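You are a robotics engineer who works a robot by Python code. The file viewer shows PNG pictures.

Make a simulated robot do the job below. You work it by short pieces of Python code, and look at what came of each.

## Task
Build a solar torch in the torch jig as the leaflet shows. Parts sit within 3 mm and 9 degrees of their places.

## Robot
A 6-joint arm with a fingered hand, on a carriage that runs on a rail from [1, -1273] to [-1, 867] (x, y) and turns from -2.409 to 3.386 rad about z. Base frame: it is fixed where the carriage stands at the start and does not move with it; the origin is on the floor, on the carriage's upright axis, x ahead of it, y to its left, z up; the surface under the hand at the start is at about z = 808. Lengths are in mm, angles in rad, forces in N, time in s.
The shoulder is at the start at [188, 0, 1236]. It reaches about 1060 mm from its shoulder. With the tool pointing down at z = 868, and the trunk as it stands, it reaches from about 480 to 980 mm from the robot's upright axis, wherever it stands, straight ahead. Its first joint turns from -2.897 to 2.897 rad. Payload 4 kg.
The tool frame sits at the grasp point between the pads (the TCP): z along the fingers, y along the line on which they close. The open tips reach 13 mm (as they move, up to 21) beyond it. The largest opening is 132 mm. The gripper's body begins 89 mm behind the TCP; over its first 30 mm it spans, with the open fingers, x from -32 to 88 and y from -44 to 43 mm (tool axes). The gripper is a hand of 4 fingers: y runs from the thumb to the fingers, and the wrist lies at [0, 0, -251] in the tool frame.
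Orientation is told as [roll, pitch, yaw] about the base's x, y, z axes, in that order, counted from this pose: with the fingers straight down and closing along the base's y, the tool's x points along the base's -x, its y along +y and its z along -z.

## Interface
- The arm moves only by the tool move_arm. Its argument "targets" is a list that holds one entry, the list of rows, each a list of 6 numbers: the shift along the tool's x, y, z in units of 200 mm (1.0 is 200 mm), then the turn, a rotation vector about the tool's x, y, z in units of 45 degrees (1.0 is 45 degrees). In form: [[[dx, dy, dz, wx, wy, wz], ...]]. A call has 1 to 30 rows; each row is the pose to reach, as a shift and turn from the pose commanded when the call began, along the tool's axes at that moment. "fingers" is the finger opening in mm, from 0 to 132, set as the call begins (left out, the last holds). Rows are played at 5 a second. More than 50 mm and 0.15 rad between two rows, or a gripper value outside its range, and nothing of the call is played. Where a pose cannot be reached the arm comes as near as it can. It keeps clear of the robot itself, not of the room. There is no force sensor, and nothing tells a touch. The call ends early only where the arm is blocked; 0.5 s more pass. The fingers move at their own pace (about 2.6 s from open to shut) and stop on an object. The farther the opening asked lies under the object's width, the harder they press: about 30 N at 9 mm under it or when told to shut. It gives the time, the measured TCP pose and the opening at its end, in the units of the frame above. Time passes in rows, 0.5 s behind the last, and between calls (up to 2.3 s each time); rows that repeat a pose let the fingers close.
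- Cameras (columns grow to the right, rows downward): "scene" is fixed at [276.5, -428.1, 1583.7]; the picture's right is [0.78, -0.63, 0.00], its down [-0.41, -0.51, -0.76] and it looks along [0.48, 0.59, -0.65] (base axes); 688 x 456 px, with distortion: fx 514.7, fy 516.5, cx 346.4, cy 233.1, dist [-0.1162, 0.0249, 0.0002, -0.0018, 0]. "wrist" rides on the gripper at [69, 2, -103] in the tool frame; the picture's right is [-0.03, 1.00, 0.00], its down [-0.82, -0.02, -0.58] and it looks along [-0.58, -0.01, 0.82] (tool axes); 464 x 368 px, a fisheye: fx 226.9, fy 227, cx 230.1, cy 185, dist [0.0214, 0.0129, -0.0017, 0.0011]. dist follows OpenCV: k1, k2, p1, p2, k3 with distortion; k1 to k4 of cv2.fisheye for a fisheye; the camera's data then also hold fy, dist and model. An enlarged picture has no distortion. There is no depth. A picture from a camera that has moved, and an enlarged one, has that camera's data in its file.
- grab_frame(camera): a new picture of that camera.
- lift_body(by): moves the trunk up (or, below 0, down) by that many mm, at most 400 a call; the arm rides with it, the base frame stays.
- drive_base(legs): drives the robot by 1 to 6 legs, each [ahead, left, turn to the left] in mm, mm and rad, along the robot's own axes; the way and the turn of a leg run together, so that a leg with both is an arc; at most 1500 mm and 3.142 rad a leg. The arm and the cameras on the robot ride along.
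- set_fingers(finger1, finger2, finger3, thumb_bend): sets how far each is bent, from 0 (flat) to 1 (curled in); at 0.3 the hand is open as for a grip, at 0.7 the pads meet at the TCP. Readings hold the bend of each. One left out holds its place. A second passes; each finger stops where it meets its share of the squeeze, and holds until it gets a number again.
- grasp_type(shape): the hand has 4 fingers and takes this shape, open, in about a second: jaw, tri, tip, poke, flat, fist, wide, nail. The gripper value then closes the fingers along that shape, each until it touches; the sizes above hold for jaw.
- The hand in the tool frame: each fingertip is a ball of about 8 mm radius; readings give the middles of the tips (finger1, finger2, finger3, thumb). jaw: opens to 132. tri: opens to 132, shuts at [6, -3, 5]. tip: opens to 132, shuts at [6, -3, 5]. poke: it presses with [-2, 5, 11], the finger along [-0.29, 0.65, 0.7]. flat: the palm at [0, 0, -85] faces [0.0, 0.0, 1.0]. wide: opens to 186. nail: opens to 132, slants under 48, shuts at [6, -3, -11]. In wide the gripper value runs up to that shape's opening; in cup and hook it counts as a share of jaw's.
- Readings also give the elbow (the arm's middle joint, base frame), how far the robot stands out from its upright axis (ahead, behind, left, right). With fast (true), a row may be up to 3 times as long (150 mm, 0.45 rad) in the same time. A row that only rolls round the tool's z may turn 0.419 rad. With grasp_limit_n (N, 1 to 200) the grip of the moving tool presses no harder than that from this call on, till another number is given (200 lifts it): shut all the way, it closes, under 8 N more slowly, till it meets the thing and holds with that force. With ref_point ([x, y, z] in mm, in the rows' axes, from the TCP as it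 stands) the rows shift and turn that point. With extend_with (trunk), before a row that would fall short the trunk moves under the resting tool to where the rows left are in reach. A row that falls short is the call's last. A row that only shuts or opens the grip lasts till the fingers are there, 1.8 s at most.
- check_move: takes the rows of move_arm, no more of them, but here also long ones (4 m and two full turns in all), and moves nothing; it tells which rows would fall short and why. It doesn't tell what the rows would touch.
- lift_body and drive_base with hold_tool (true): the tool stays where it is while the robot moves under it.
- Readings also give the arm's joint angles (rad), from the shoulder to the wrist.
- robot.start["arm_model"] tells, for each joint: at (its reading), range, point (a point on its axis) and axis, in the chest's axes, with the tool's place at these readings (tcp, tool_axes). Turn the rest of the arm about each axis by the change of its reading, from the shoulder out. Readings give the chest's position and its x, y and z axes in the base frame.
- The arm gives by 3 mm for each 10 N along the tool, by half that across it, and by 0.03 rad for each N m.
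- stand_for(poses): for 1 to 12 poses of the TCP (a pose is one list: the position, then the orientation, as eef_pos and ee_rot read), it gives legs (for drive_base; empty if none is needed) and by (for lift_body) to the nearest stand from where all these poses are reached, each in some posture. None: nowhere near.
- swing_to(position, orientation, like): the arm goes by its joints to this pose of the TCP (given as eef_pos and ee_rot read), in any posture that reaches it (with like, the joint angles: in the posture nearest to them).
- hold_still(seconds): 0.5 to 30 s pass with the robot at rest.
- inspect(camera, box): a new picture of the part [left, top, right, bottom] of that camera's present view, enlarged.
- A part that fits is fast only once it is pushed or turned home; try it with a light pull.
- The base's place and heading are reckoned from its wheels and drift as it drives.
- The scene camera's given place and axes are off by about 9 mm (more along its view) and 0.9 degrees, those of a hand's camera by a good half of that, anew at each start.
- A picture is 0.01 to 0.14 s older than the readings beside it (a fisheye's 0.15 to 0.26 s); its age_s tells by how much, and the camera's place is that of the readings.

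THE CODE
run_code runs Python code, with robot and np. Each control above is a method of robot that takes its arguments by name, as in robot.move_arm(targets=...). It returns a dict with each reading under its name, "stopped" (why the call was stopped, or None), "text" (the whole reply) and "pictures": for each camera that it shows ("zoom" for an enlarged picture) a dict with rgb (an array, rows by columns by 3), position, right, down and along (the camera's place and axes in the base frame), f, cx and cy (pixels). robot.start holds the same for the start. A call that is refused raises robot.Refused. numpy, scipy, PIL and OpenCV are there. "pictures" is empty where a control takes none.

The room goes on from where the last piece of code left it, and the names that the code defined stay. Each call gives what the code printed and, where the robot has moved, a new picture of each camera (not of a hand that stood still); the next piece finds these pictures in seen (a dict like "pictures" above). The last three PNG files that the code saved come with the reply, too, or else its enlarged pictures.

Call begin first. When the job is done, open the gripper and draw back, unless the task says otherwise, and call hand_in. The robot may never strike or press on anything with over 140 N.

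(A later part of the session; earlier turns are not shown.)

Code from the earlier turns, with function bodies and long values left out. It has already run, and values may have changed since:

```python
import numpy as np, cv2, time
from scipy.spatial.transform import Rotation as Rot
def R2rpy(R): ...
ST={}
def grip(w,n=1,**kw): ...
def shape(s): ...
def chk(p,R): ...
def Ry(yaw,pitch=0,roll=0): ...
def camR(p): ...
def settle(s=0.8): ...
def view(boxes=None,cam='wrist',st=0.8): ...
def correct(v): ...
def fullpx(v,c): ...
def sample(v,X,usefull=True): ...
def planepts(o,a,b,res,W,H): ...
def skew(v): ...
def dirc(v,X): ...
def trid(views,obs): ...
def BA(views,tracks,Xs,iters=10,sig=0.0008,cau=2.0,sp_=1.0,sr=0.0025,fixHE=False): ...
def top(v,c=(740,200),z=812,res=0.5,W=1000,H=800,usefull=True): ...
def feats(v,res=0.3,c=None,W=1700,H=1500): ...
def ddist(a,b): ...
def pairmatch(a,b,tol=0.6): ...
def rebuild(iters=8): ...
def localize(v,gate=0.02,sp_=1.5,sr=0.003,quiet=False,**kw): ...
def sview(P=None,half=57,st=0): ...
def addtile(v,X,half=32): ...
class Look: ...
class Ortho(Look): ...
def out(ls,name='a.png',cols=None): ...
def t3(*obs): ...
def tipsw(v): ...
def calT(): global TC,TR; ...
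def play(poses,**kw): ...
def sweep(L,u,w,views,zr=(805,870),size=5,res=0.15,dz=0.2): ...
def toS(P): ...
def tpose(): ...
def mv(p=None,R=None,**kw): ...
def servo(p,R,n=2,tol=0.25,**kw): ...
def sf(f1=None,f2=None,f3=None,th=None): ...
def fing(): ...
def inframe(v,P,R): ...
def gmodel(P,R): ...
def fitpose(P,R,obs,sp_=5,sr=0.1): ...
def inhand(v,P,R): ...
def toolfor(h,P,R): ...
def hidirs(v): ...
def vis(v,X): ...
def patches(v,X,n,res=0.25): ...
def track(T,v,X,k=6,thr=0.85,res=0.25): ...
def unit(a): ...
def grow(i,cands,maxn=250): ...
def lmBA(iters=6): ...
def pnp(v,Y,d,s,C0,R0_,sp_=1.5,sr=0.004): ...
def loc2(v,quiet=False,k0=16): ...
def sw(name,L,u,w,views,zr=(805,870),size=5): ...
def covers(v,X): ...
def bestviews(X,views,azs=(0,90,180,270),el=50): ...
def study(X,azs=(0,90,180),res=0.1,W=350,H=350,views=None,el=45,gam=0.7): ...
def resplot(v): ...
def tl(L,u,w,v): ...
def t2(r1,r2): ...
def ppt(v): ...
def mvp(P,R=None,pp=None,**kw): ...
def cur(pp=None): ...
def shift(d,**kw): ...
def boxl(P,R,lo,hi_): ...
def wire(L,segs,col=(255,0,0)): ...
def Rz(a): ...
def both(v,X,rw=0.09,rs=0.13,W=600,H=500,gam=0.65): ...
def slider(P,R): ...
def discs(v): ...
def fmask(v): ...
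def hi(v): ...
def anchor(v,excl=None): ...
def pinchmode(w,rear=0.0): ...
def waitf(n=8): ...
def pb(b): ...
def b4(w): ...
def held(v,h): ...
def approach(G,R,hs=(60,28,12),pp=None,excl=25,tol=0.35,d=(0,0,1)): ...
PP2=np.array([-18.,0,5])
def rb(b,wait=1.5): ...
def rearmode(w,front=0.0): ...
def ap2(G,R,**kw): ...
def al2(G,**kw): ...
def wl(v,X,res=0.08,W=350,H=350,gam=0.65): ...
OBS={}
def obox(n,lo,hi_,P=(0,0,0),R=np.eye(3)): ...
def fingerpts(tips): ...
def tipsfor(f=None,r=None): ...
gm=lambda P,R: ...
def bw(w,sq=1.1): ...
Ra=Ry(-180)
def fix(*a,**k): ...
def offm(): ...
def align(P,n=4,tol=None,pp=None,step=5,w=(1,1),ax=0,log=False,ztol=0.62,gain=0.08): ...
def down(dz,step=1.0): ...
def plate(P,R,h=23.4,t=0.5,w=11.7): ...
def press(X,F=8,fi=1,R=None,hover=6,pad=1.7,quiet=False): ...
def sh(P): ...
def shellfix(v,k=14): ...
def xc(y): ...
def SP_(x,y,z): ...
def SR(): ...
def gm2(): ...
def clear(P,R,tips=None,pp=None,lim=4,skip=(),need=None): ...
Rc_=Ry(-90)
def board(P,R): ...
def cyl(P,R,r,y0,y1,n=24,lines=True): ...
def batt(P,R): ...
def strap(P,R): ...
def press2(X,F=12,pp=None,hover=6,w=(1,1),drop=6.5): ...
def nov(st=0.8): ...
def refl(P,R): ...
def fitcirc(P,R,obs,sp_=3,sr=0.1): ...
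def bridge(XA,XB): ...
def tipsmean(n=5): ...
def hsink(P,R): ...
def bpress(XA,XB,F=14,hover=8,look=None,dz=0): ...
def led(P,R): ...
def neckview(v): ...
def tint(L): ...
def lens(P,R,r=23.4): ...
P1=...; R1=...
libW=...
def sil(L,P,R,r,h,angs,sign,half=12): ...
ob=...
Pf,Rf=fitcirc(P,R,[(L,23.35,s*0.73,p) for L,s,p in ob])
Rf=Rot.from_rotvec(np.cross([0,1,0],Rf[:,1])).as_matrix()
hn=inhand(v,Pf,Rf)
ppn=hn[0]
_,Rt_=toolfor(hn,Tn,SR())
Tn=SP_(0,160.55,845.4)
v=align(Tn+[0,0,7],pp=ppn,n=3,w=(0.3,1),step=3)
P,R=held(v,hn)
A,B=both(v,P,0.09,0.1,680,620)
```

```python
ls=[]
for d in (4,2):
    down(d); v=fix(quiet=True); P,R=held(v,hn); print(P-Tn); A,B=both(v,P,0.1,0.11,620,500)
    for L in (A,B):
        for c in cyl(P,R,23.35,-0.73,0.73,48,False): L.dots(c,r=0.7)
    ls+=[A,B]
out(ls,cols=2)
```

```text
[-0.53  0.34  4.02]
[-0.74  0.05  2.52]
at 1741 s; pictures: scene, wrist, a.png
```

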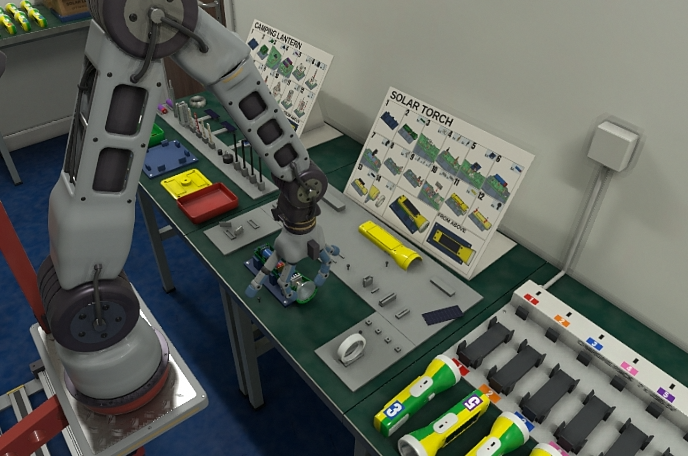

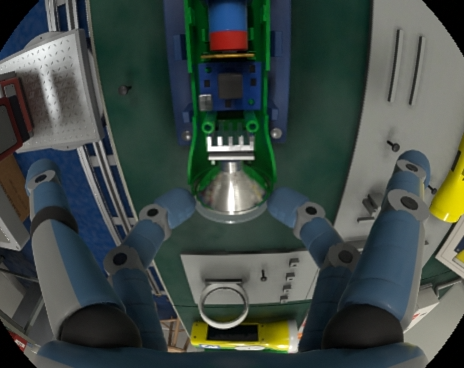

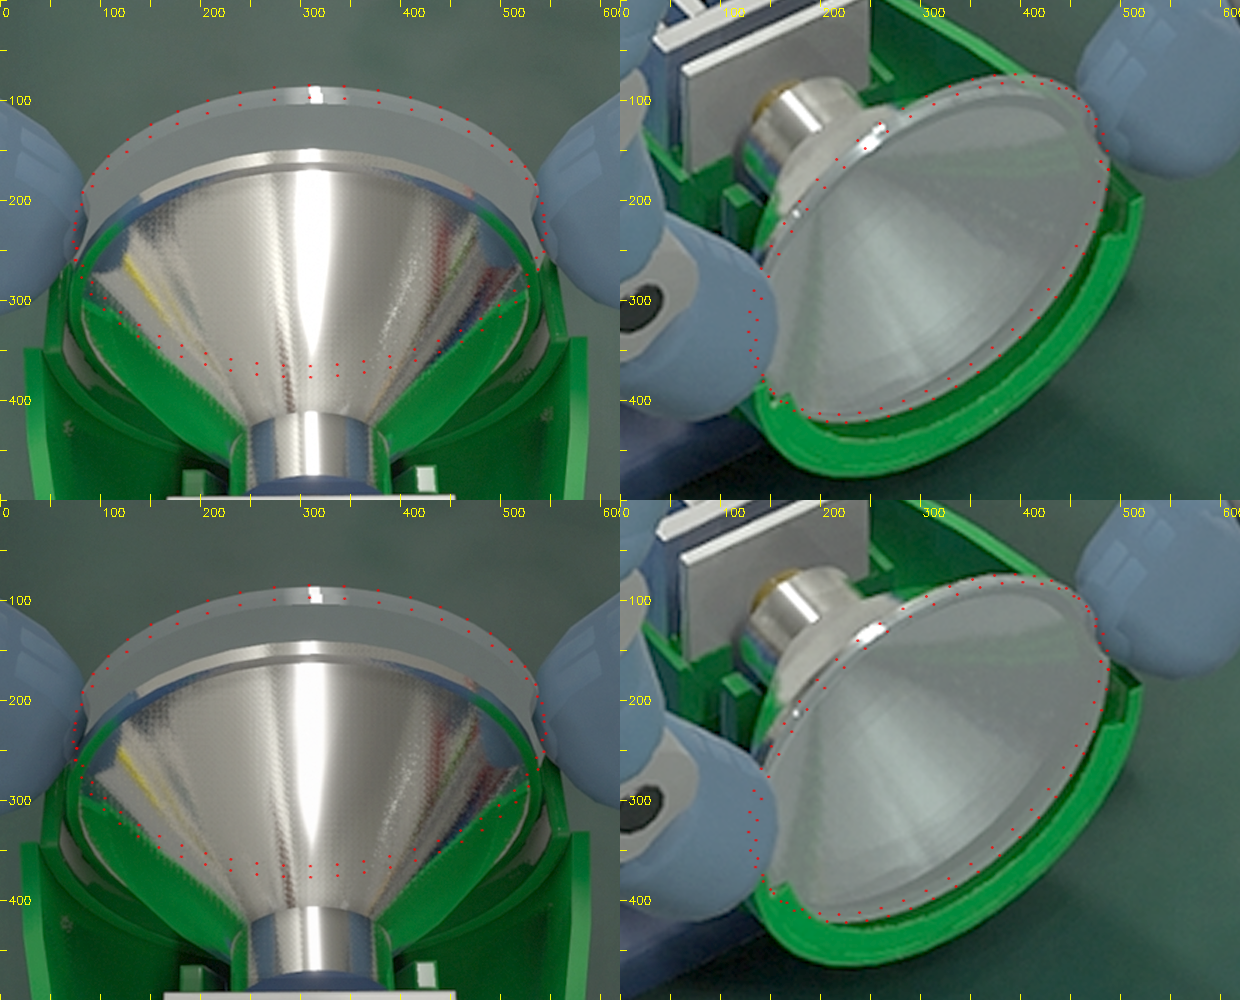

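```python
down(1); v=fix(quiet=True); print(cur(ppn)-Tn); rb(0.54); shift([0,0,35],step=6); v=fix(quiet=True); shellfix(v); Tn=SP_(0,160.55,845.4); Pt=SP_(0,164.4,845.4)
A,B=both(v,Tn+[0,5,0],0.09,0.1,680,620)
for L in (A,B):
    for c in cyl(Tn,SR(),23.35,-0.73,0.73,48,False): L.dots(c,r=0.7)
    L.dots(cyl(Pt,SR(),23.55,0,0,48,False)[0],(0,255,255),0.7)
out([A,B])
```

```text
[-0.77  0.06  1.49]
tips [[17.3, 100.5, -10.3], [-17.9, 34.2, 4.8], [-18.5, -34.3, 5.1], [18.0, -105.0, -12.9]] bend [0.02, 0.54, 0.54, 0.12] open 189.4
shell n 10 shift [ 0.42 -0.13] yaw -0.06 med 0.02
at 1747 s; pictures: scene, wrist, a.png
```

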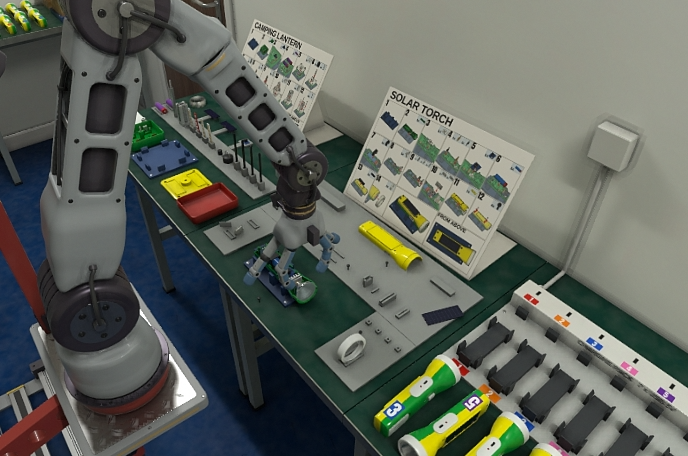

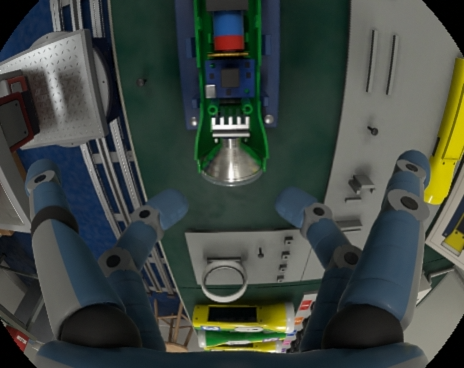

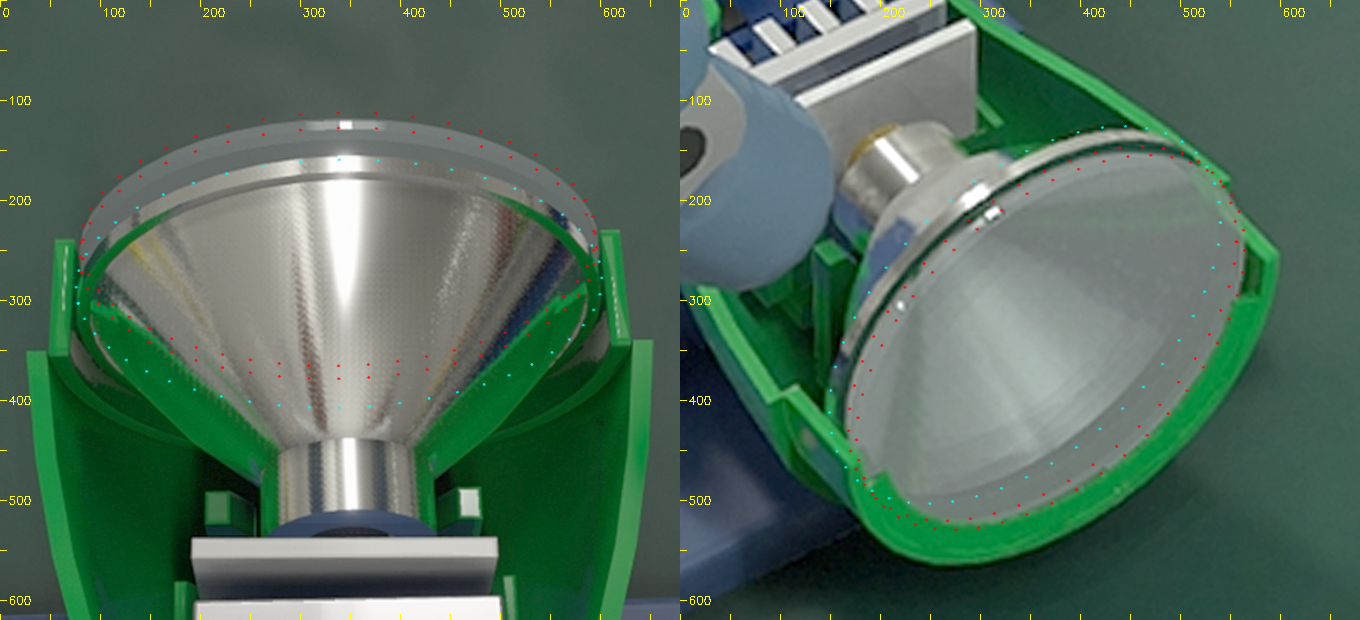

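```python
obox('lensin',(646,159.5,821),(693,161.6,868)); OBS.pop('reflector'); obox('reflector',(646,163.3,821),(693,166,867.8))
shift([0,0,25],step=10); mvp(SP_(0,219,912),Ra,pp=PP2)
r=bpress(SP_(0,160.6,868.0),SP_(0,278,857.2),12,look=lambda v:Look(sview([Tn]),Tn+[0,5,5],0.11,620,560,gam=0.65))
shift([0,0,35],step=10); v=fix(); shellfix(v); Tn=SP_(0,160.55,845.4); Pt=SP_(0,164.4,845.4); B=Look(sview([Tn]),Tn+[0,5,5],0.11,620,560,gam=0.65)
for L in (r,B):
    for c in cyl(Tn,SR(),23.35,-0.73,0.73,48,False): L.dots(c,r=0.7)
    L.dots(cyl(Pt,SR(),23.55,0,0,48,False)[0],(0,255,255),0.7)
out([r,B])
```

```text
tips [[17.3, 100.5, -10.3], [-18.5, 57.4, 5.2], [-18.0, -56.8, 5.2], [18.0, -105.0, -12.9]] bend [0.02, 0.4, 0.4, 0.01] open 189.4
clear: ['sh_batt-f3tip 1.7', 'sh_strap-f3tip -1.5', 'lensin-f2tip -1.8', 'reflector-f2tip -1.1']
align n 186 err [0.54 0.2  0.02] rpy [  5.14   0.02 179.74]
top -1.3 give 2.3 [  4.65  -0.05 179.84]
loc 235/471 med 0.00033 sd 0.04 tool [687.57 219.91 917.51] [  5.15  -0.01 179.73] -cmd [-1.61  1.36 -1.16]
shell n 9 shift [0.86 0.05] yaw -0.31 med 0.03
at 1766 s; pictures: scene, wrist, a.png
```

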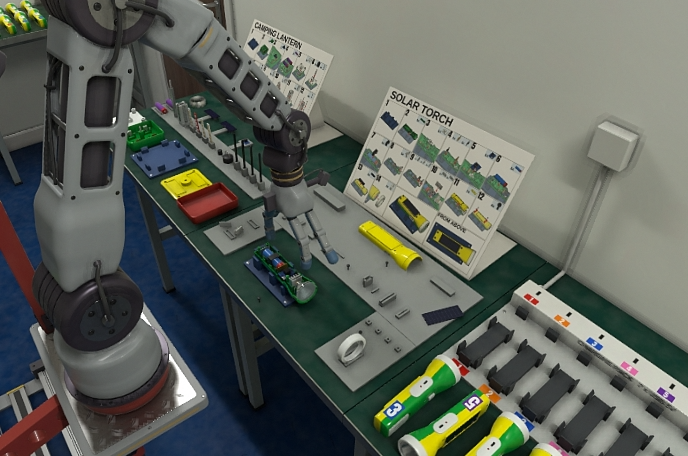

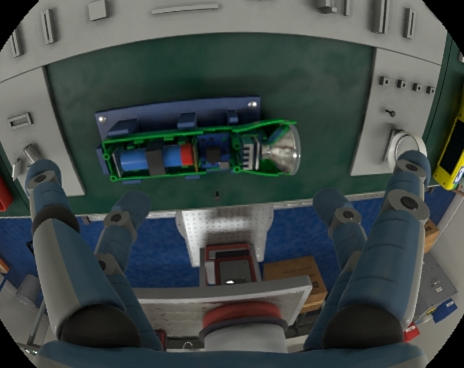

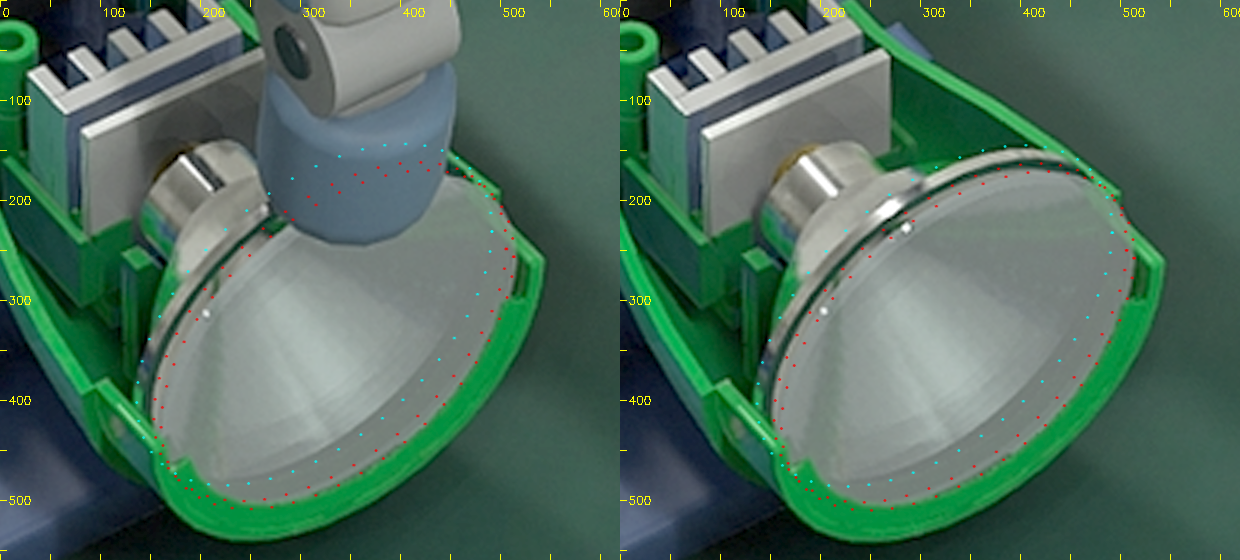

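```python
shift([0,0,15]); shape('jaw'); grip(132,6); XI=np.array([665,450,818.]); IV=[]
for p,R in (([640,400,925],Ra),([640,450,900],Ra),([700,450,900],Ra),([665,455,900],Rc_),([665,385,900],Rc_)):
    clear(p,R,tipsfor(132,132),need=8); mv(p,R,step=30); v=fix(); anchor(v,(XI,35)); addtile(v,XI,45); addtile(v,XI+[0,18,0],32); addtile(v,XI-[0,18,0],32); IV.append(v)
s_=sview([XI,XI+[0,20,0]]); IV.append(s_)
out([Look(v,XI,0.17,480,440,gam=0.9) for v in IV],cols=3)
```

```text
clear: ok
loc 79/316 med 0.00060 sd 0.12 tool [640.52 398.01 924.17] [  0.36  -0.06 179.71] -cmd [-1.09 -0.63 -1.99]
clear: ok
loc 80/201 med 0.00068 sd 0.09 tool [639.84 450.56 901.83] [  -0.27   -0.11 -179.82] -cmd [-1.26 -0.07 -0.16]
clear: ok
loc 91/238 med 0.00078 sd 0.07 tool [699.19 449.94 899.27] [  -0.02    0.39 -179.85] -cmd [-2.06 -0.13 -0.89]
clear: ok
loc 55/224 med 0.00093 sd 0.11 tool [665.92 453.96 899.02] [ -0.02  -0.26 -90.01] -cmd [-1.15 -1.17 -1.88]
clear: ok
loc 111/336 med 0.00063 sd 0.06 tool [664.34 385.74 899.87] [ -0.1    0.13 -90.1 ] -cmd [-1.81 -0.43 -2.01]
at 1780 s; pictures: scene, wrist, a.png
```

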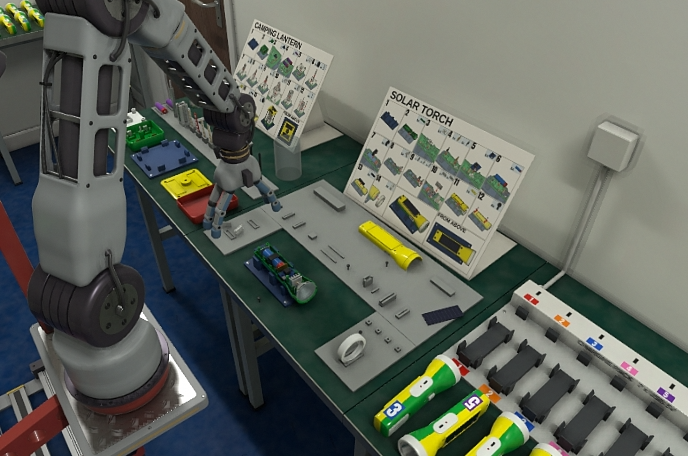

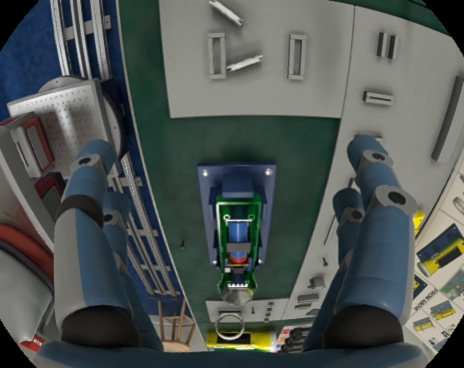

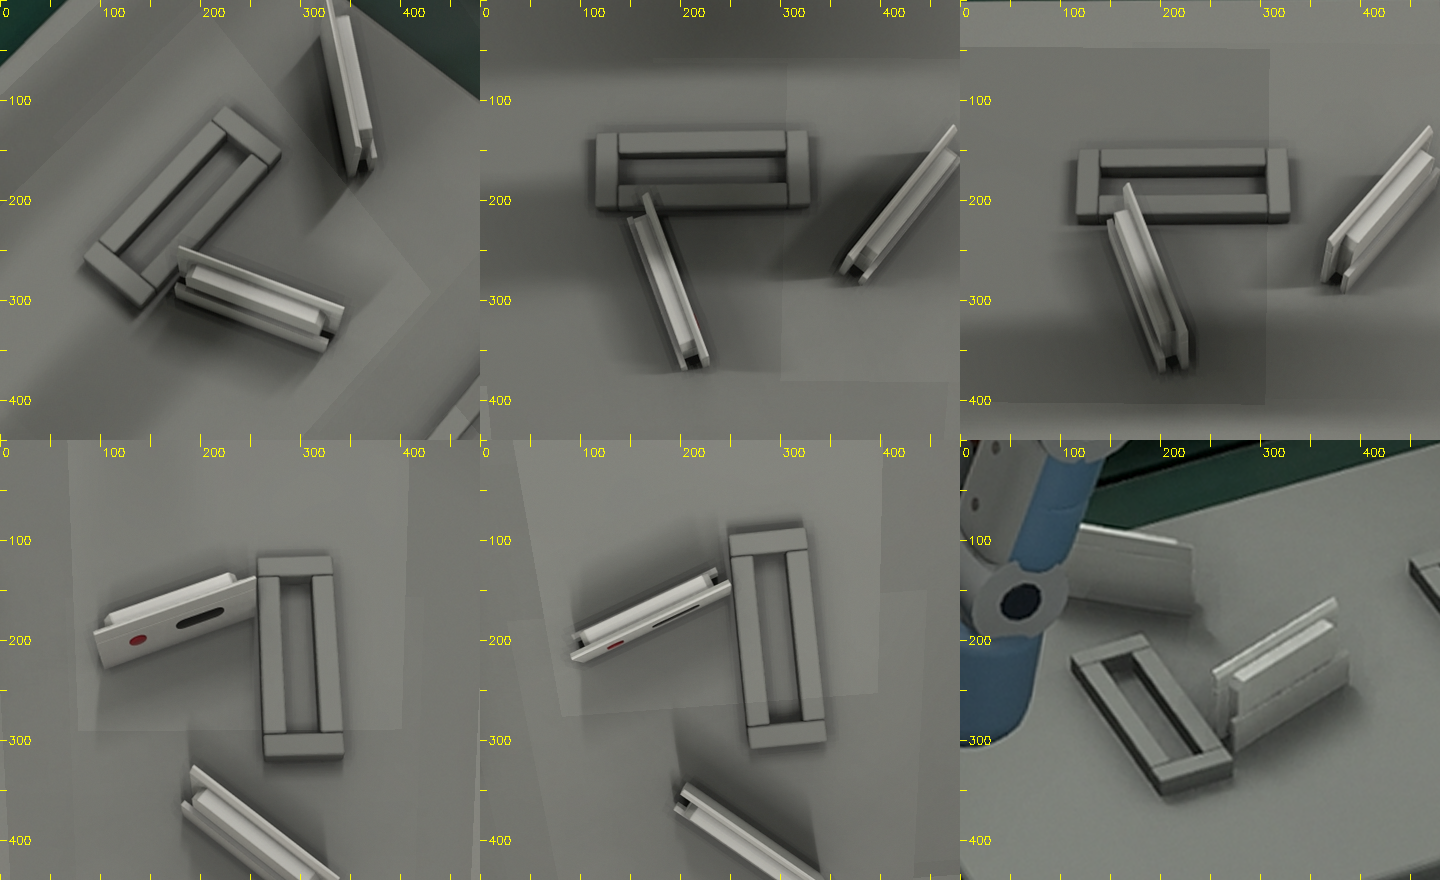

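```python
L4=Look(IV[4],XI,0.17,480,440); XA_=L4.on(172,170,818); XB_=L4.on(262,400,818); print(XA_,XB_)
IA=[Look(v,XA_,0.075,480,420,gam=0.9) for v in IV]; out(IA,cols=3)
IB=[Look(v,XB_,0.075,480,420,gam=0.9) for v in IV]; out(IB,'b.png',cols=3)
print([ (v['C']-XA_).round() for v in IV])
```

```text
[675.63 440.5  818.  ] [664.15 480.77 818.  ]
[array([ 35., -43., 208.]), array([ 34.,   9., 186.]), array([ 93.,   9., 184.]), array([ -9.,  84., 183.]), array([-10.,  15., 184.]), array([-412., -868.,  776.])]
at 1780 s; pictures: a.png, b.png
```

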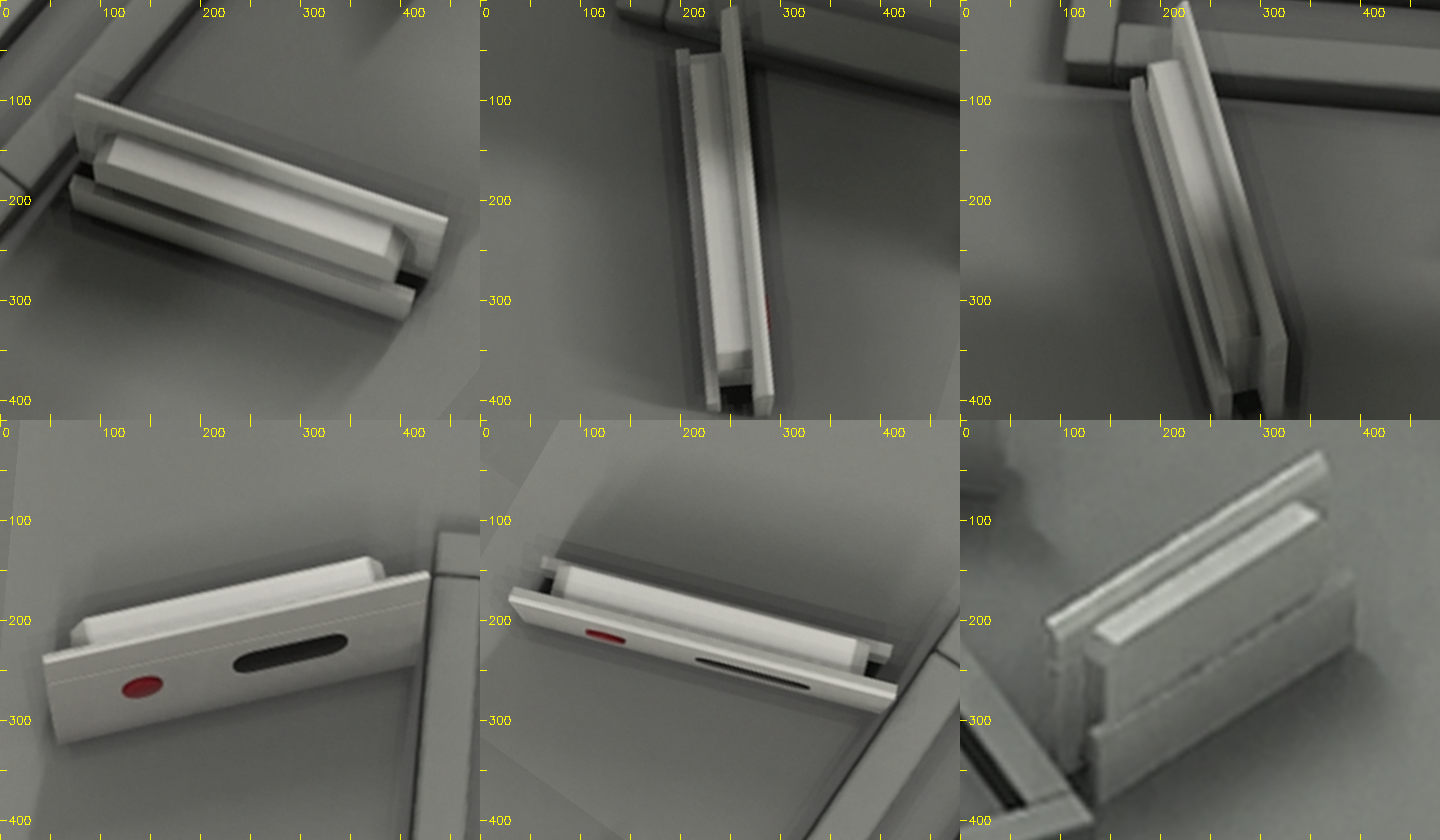

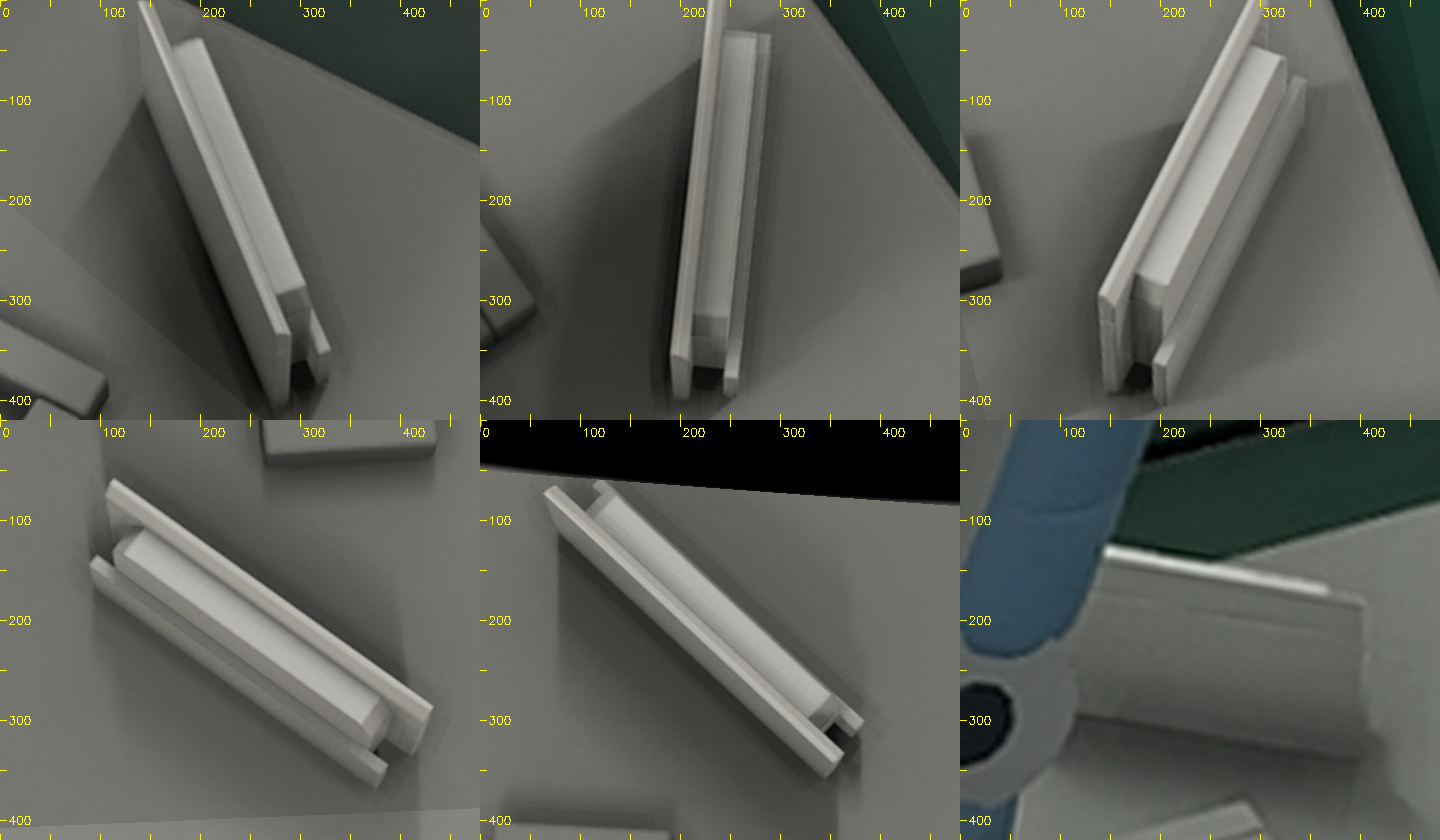

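```python
def T(Ls,**k):
    X,e=t3(*[(Ls[int(i[1:])],*uv) for i,uv in k.items()]); return X,e
print('A plate top -x',T(IA,v0=(77,95),v1=(252,8),v3=(428,154),v4=(414,270),v5=(88,203)))
print('A plate top +x',T(IA,v0=(447,217),v1=(288,396),v2=(322,337),v3=(44,238),v4=(32,176),v5=(362,33)))
print('A core top in -x',T(IA,v0=(105,162),v1=(210,57),v2=(187,63),v3=(368,137),v4=(387,222),v5=(152,221)))
print('A core top in +x',T(IA,v0=(385,255),v1=(237,352),v3=(84,199),v4=(93,146),v5=(357,96)))
print('A flange top in -x',T(IA,v0=(70,182),v1=(196,50),v2=(170,82),v4=(412,226),v5=(143,315)))
print('A flange top in +x',T(IA,v0=(413,298),v1=(227,405),v4=(64,136),v5=(393,165)))
print('B plate top +x',T(IB,v0=(279,335),v1=(194,357),v2=(142,291),v3=(111,60),v4=(68,70)))
print('B plate top -x',T(IB,v0=(141,1),v3=(431,287),v4=(353,343)))
print('B core top in +x',T(IB,v0=(304,280),v1=(247,316),v2=(208,285),v3=(124,138),v4=(135,78)))
print('B flange top in +x',T(IB,v0=(329,349),v1=(258,378),v2=(208,364),v3=(89,145),v4=(122,60)))
```

```text
A plate top -x (array([662.17, 437.97, 825.25]), array([0.29, 0.04, 0.06, 0.38, 0.21]))
A plate top +x (array([689.  , 447.61, 825.47]), array([0.36, 0.19, 0.14, 0.04, 0.12, 0.24]))
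A core top in -x (array([666.31, 435.86, 823.34]), array([0.3 , 0.23, 0.21, 0.34, 0.42, 0.16]))
A core top in +x (array([686.78, 443.24, 823.19]), array([0.22, 0.04, 0.03, 0.16, 0.1 ]))
A flange top in -x (array([664.28, 434.11, 816.59]), array([0.35, 0.1 , 0.13, 0.06, 0.33]))
A flange top in +x (array([689.82, 443.38, 815.56]), array([0.49, 0.15, 0.27, 0.2 ]))
B plate top +x (array([668.14, 474.7 , 824.51]), array([ 5.65,  6.02,  4.98,  6.25, 22.12]))
B plate top -x (array([659.96, 481.07, 838.73]), array([ 4.94, 13.14, 16.94]))
B core top in +x (array([668.32, 479.1 , 820.49]), array([ 3.62,  4.37,  3.53,  5.45, 16.27]))
B flange top in +x (array([670.55, 478.55, 814.9 ]), array([ 5.1 ,  5.56,  4.62,  6.28, 20.85]))
at 1780 s; pictures: none, as the robot has not moved
```

```python
b1=T(IB,v0=(279,335),v1=(194,357),v2=(142,291),v3=(111,60),v4=(353,343)); b2=T(IB,v0=(141,1),v3=(431,287),v4=(68,70)); print(b1,b2)
def ins(P,R): return boxl(P,R,(-14.15,1.25,0),(14.15,2.5,15.9))+boxl(P,R,(-10.9,-1.25,13.7),(10.9,1.25,13.7))[4:]+boxl(P,R,(-14.15,-2.45,0),(14.15,-1.25,6.2))
def insfrom(a,b):
    d=(b-a)[:2]; yaw=np.degrees(np.arctan2(d[1],d[0])); R=Rz(yaw); P=(a+b)/2-R@[0,2.2,0]; P[2]=809.45; print(P,yaw,np.linalg.norm(d)); return P,R
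PA,RA=insfrom(np.array([662.17,437.97,825.25]),np.array([689.0,447.61,825.47])); PB,RB=insfrom(b1[0],b2[0])
for L in IA: wire(L.draw(),ins(PA,RA))
for L in IB: wire(L.draw(),ins(PB,RB))
out(IA,cols=3); out(IB,'b.png',cols=3)
```

```text
(array([672.93, 470.73, 825.36]), array([0.11, 0.19, 0.28, 0.02, 0.18])) (array([651.12, 489.15, 825.66]), array([0.06, 0.14, 0.16]))
[676.33 440.72 809.45] 19.763326971789876 28.509270422092563
[663.44 481.62 809.45] 139.82410236636895 28.554790133096184
at 1780 s; pictures: a.png, b.png
```

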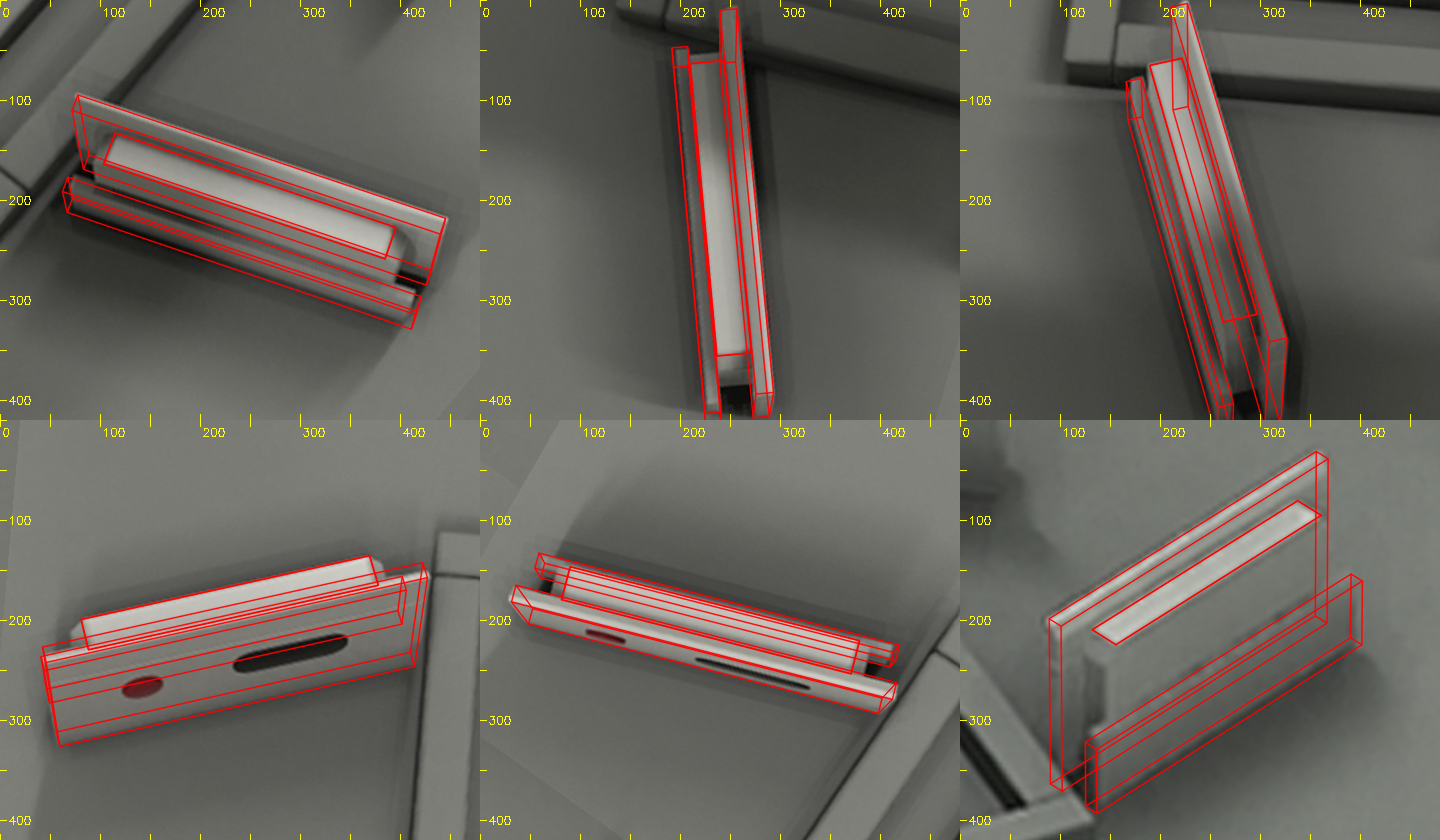

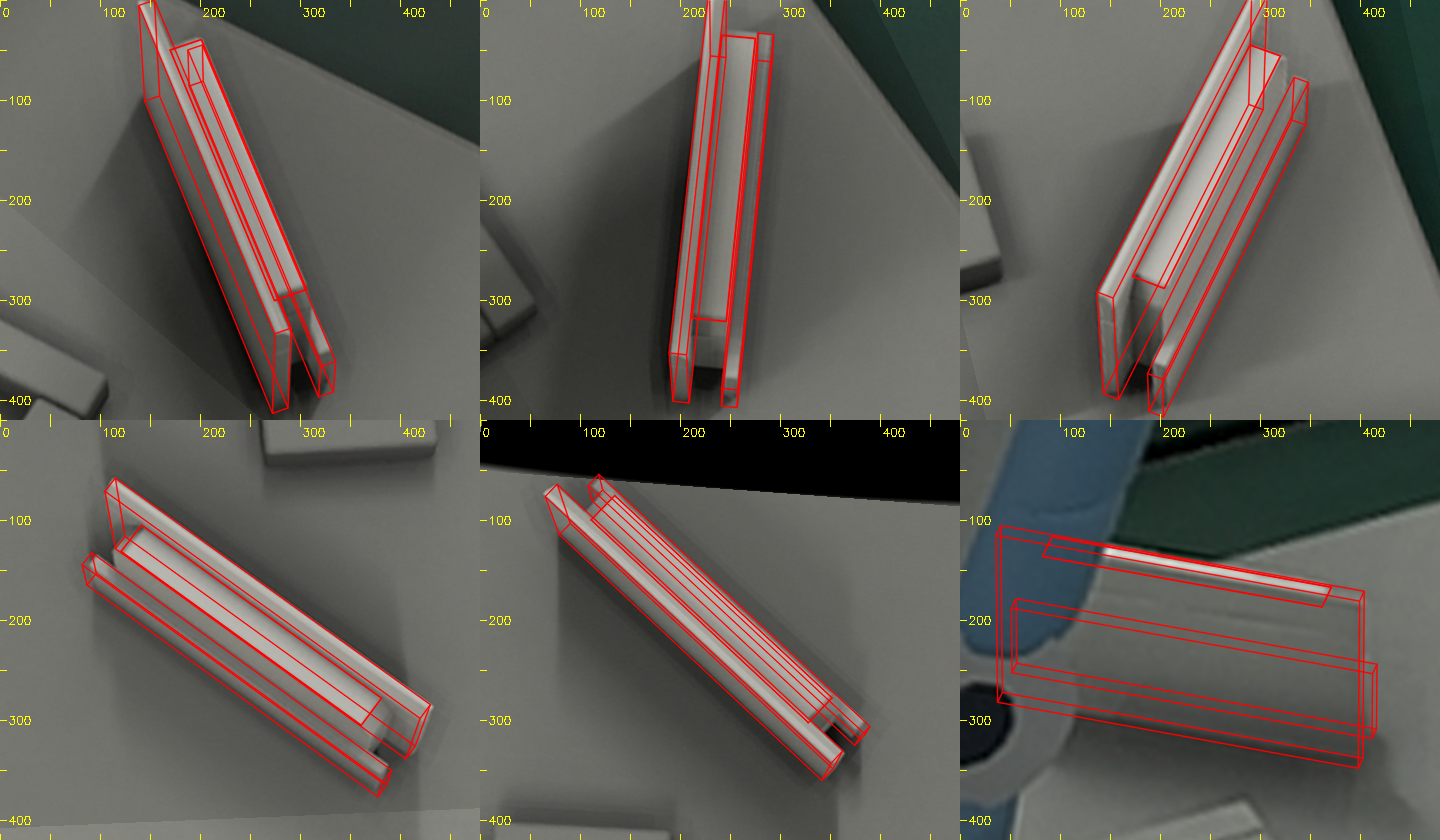

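```python
def ins(P,R): return boxl(P,R,(-14.2,1.25,0),(14.2,2.5,15.9))+boxl(P,R,(-10.9,-1.25,13.7),(10.9,1.25,13.7))[4:]+boxl(P,R,(-13.7,-2.3,0),(13.7,-1.25,6.2))
OBS.pop('inserts'); obox('insA',(-14.2,-2.4,0),(14.2,2.5,15.9),PA,RA); obox('insB',(-14.2,-2.4,0),(14.2,2.5,15.9),PB,RB)
print(T([Look(v,XI,0.17,480,440) for v in IV],v1=(116,135),v2=(118,150),v3=(258,118),v4=(249,95)),T([Look(v,XI,0.17,480,440) for v in IV],v1=(329,205),v2=(330,218),v3=(343,313),v4=(345,297)))
obox('holdA',(646,428,809),(661,466,814)); obox('holdB',(712,428,809),(732,466,814))
gi=np.array([0,1.85,12.6]); TA=SP_(-19.5,224.15,837.7); TB=SP_(19.5,224.15,837.7)
for nm,P,R,yaws,Tt,Rt in (('insB',PB,RB,((-130.2,0),(49.8,-180)),TB,Rz(-90)),('insA',PA,RA,((-70.24,0),(-250.24,-180)),TA,Rz(90))):
    for a,b in yaws:
        print(nm,a,b); clear(P+R@gi,Ry(a),tipsfor(None,38),PP2,skip=(nm,),lim=6); clear(Tt+Rt@gi+[0,0,2],Ry(b),tipsfor(None,26),PP2,lim=3)
print(ST['r'].get("joints allow a turn about the tool's z of"), ST['r']['joint angles'])
print(chk(PB+RB@gi-Ry(-130.2)@PP2,Ry(-130.2))); print(chk(TA+[0,0,14]-Ry(0)@PP2,Ry(0)))
```

```text
(array([659.03, 431.78, 830.11]), array([5.37, 1.67, 5.27, 2.79])) (array([650.44, 465.34, 796.27]), array([6.77, 2.78, 6.37, 4.03]))
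insB -130.2 0
clear: ['trayL-f2tip 4.6', 'redtray-f3tip 4.3', 'insA-f2tip 4.2']
clear: ['sh_wall+-f2tip -1.1', 'sh_wallF+-f3tip -1.2', 'sh_wallG+-f3tip -0.1', 'sh_postF+-f3tip 1.3', 'sh_brass-f2tip 2.3', 'hsink-f3tip 0.9', 'ledin-f3tip 2.3']
insB 49.8 -180
clear: ['trayL-f2tip 4.6', 'redtray-f2tip 4.3', 'insA-f3tip 4.2']
clear: ['sh_wall+-f3tip -1.1', 'sh_wallF+-f2tip -1.2', 'sh_wallG+-f2tip -0.1', 'sh_postF+-f2tip 1.3', 'sh_brass-f3tip 2.3', 'hsink-f2tip 0.9', 'ledin-f2tip 2.3']
insA -70.24 0
clear: ['trayL-f2tip 4.6', 'redtray-f1tip 2.6', 'holdA-f3tip 0.1', 'holdB-f2tip 5.5']
clear: ['sh_wall--f2tip -1.3', 'sh_wallF--f3tip -1.3', 'sh_wallG--f3tip -0.0', 'sh_postF--f3tip -0.3', 'sh_ribB--f2tip 2.6', 'sh_pocket--f3tip 2.5', 'sh_brass-f2tip 1.2', 'sh_board-f2tip 3.0', 'hsink-f3tip 1.6', 'ledin-f3tip 1.8']
insA -250.24 -180
clear: ['trayL-f2tip 4.6', 'holdA-f2tip 0.1', 'holdB-f3tip 5.5']
clear: ['sh_wall--f3tip -1.3', 'sh_wallF--f2tip -1.3', 'sh_wallG--f2tip -0.0', 'sh_postF--f2tip -0.3', 'sh_ribB--f3tip 2.6', 'sh_pocket--f2tip 2.5', 'sh_brass-f3tip 1.2', 'sh_board-f3tip 3.0', 'hsink-f2tip 1.6', 'ledin-f2tip 1.8']
None [-0.476, 0.286, 0.0, 2.232, 0.002, 0.621, 0.476]
every row is in reach
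fingertips at the last pose, as now bent (base frame): [[741.0, 462.0, 820.0], [717.0, 435.0, 820.0], [604.0, 530.0, 820.0], [627.0, 558.0, 819.0]]
every row is in reach
fingertips at the last pose, as now bent (base frame): [[613.0, 301.0, 850.0], [649.0, 301.0, 850.0], [649.0, 153.0, 850.0], [613.0, 153.0, 849.0]]
at 1780 s; pictures: scene, wrist
```

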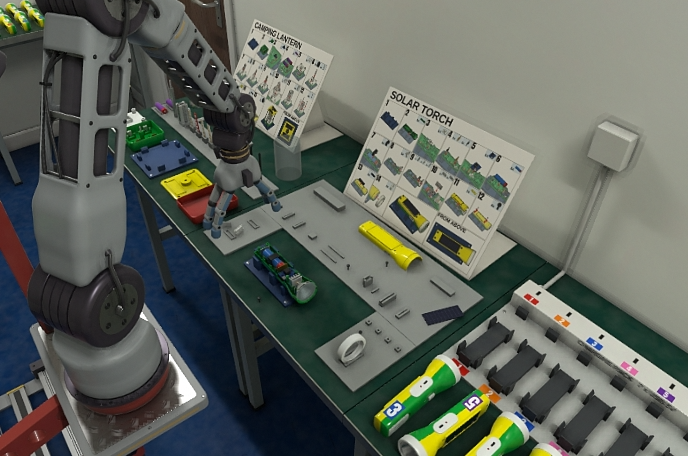

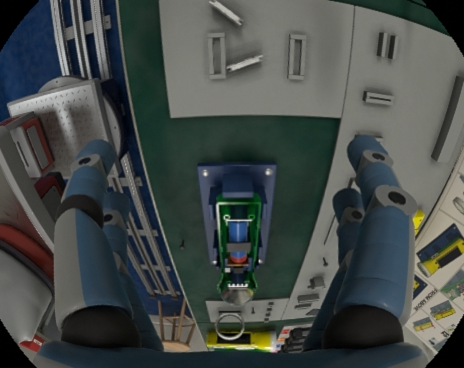

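```python
print(OBS['redtray'][2:],OBS['rods'][2:],OBS['cup'][2:])
ls=[Ortho(v,[690,510,z],0.4,650,600,gam=0.8) for v,z in ((IV[1],809.5),(IV[2],809.5))]
out(ls); H=[Ortho(v,[655,446,813.5],0.1,480,300,gam=0.8) for v in IV[1:4]]+[Ortho(IV[5],[655,446,813.5],0.1,480,300,gam=0.8)]; out(H,'b.png',cols=2)
RT=[Look(IV[5],[680,570,820],0.4,600,450),Look(sview([[680,570,820]]),[680,570,820],0.4,600,450)]
for L in RT: wire(L,boxl([0,0,0],np.eye(3),*OBS['redtray'][2:]))
out(RT[1:],'c.png')
```

```text
(array([620., 515., 803.]), array([765., 640., 830.])) (array([805.17, 552.28, 803.  ]), array([825.17, 762.28, 920.  ])) (array([875., 528., 803.]), array([945., 600., 890.]))
at 1780 s; pictures: a.png, b.png, c.png
```

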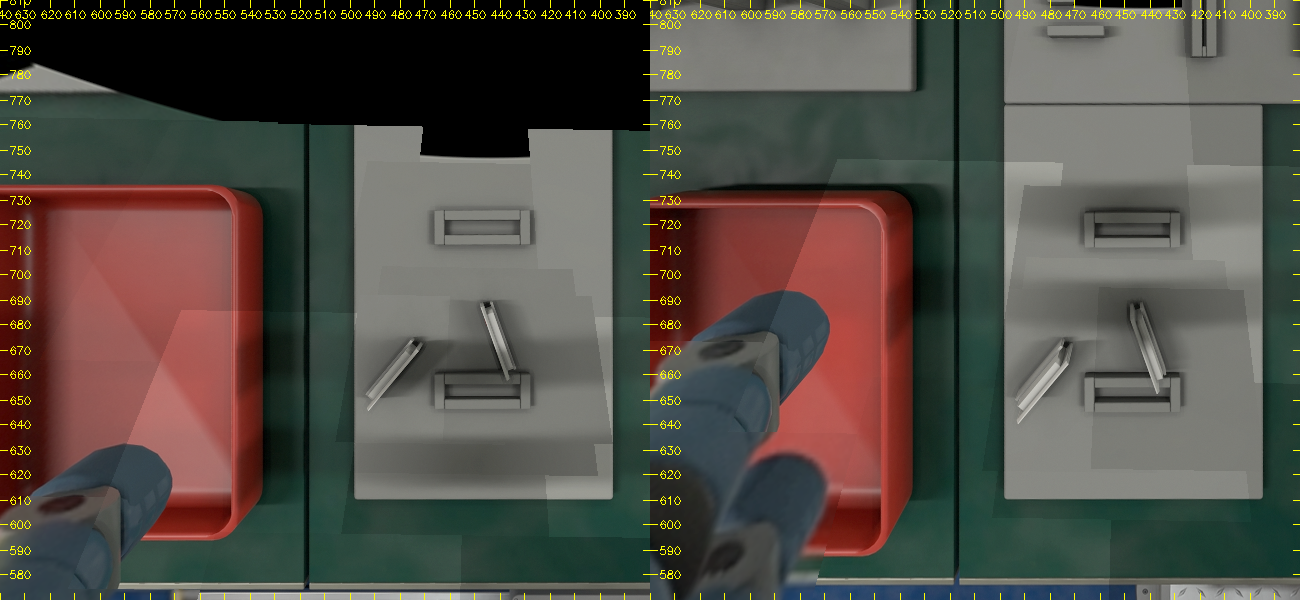

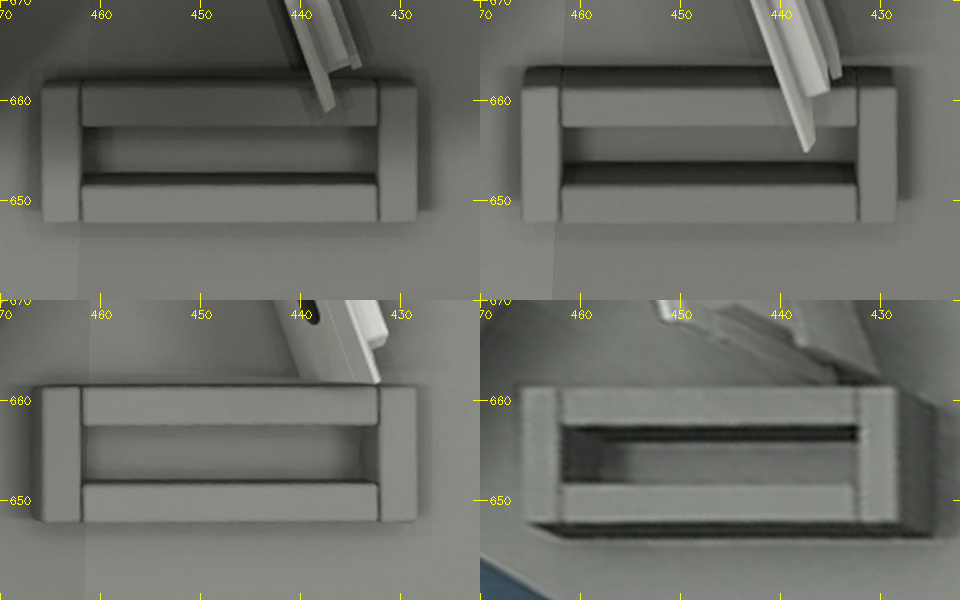

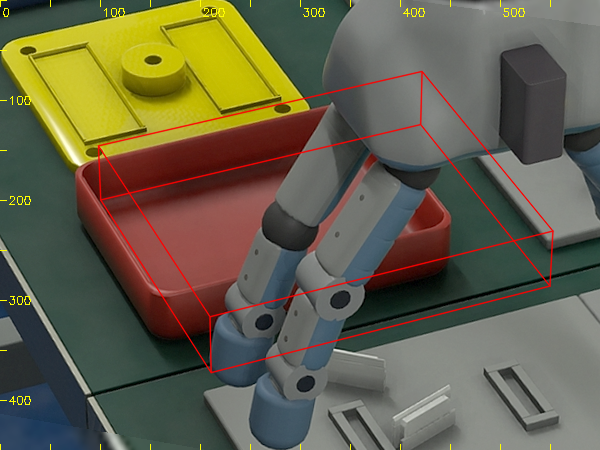

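```python
obox('redtray',(600,535,803),(732,632,828)); obox('holdA',(648,428.3,809),(661.4,465.8,813.5)); obox('holdB',(712,428.3,809),(726,465.8,813.5))
GB=PB+RB@gi; Rg=Ry(139.82-270)
shift([0,0,20]); mvp(GB+[0,0,85],Rg,pp=PP2,step=25); rearmode(39)
clear(GB,Rg,pp=PP2,skip=('insB',),need=2)
v=ap2(GB,Rg,hs=(50,25,12)); A,B=both(v,PB+[0,0,10],0.07,0.09,600,500)
for L in (A,B): wire(L,ins(PB,RB))
out([A,B]); fing()
```

```text
tips [[18.0, 104.6, -13.0], [-18.2, 27.1, 4.8], [-18.3, -27.2, 5.0], [17.8, -102.0, -12.5]] bend [0.0, 0.58, 0.59, 0.19] open 190.6
clear: ['redtray-thtip 3.6']
align n 57 err [-0.26 -0.48  0.38] rpy [   0.16    0.02 -130.32]
align n 47 err [0.24 0.27 0.53] rpy [   0.19   -0.04 -130.34]
tips [[18.0, 104.6, -13.0], [-18.2, 27.1, 4.8], [-18.3, -27.2, 5.0], [17.8, -104.8, -14.2]] bend [0.0, 0.58, 0.59, 0.13] open 192.9
at 1807 s; pictures: scene, wrist, a.png
```

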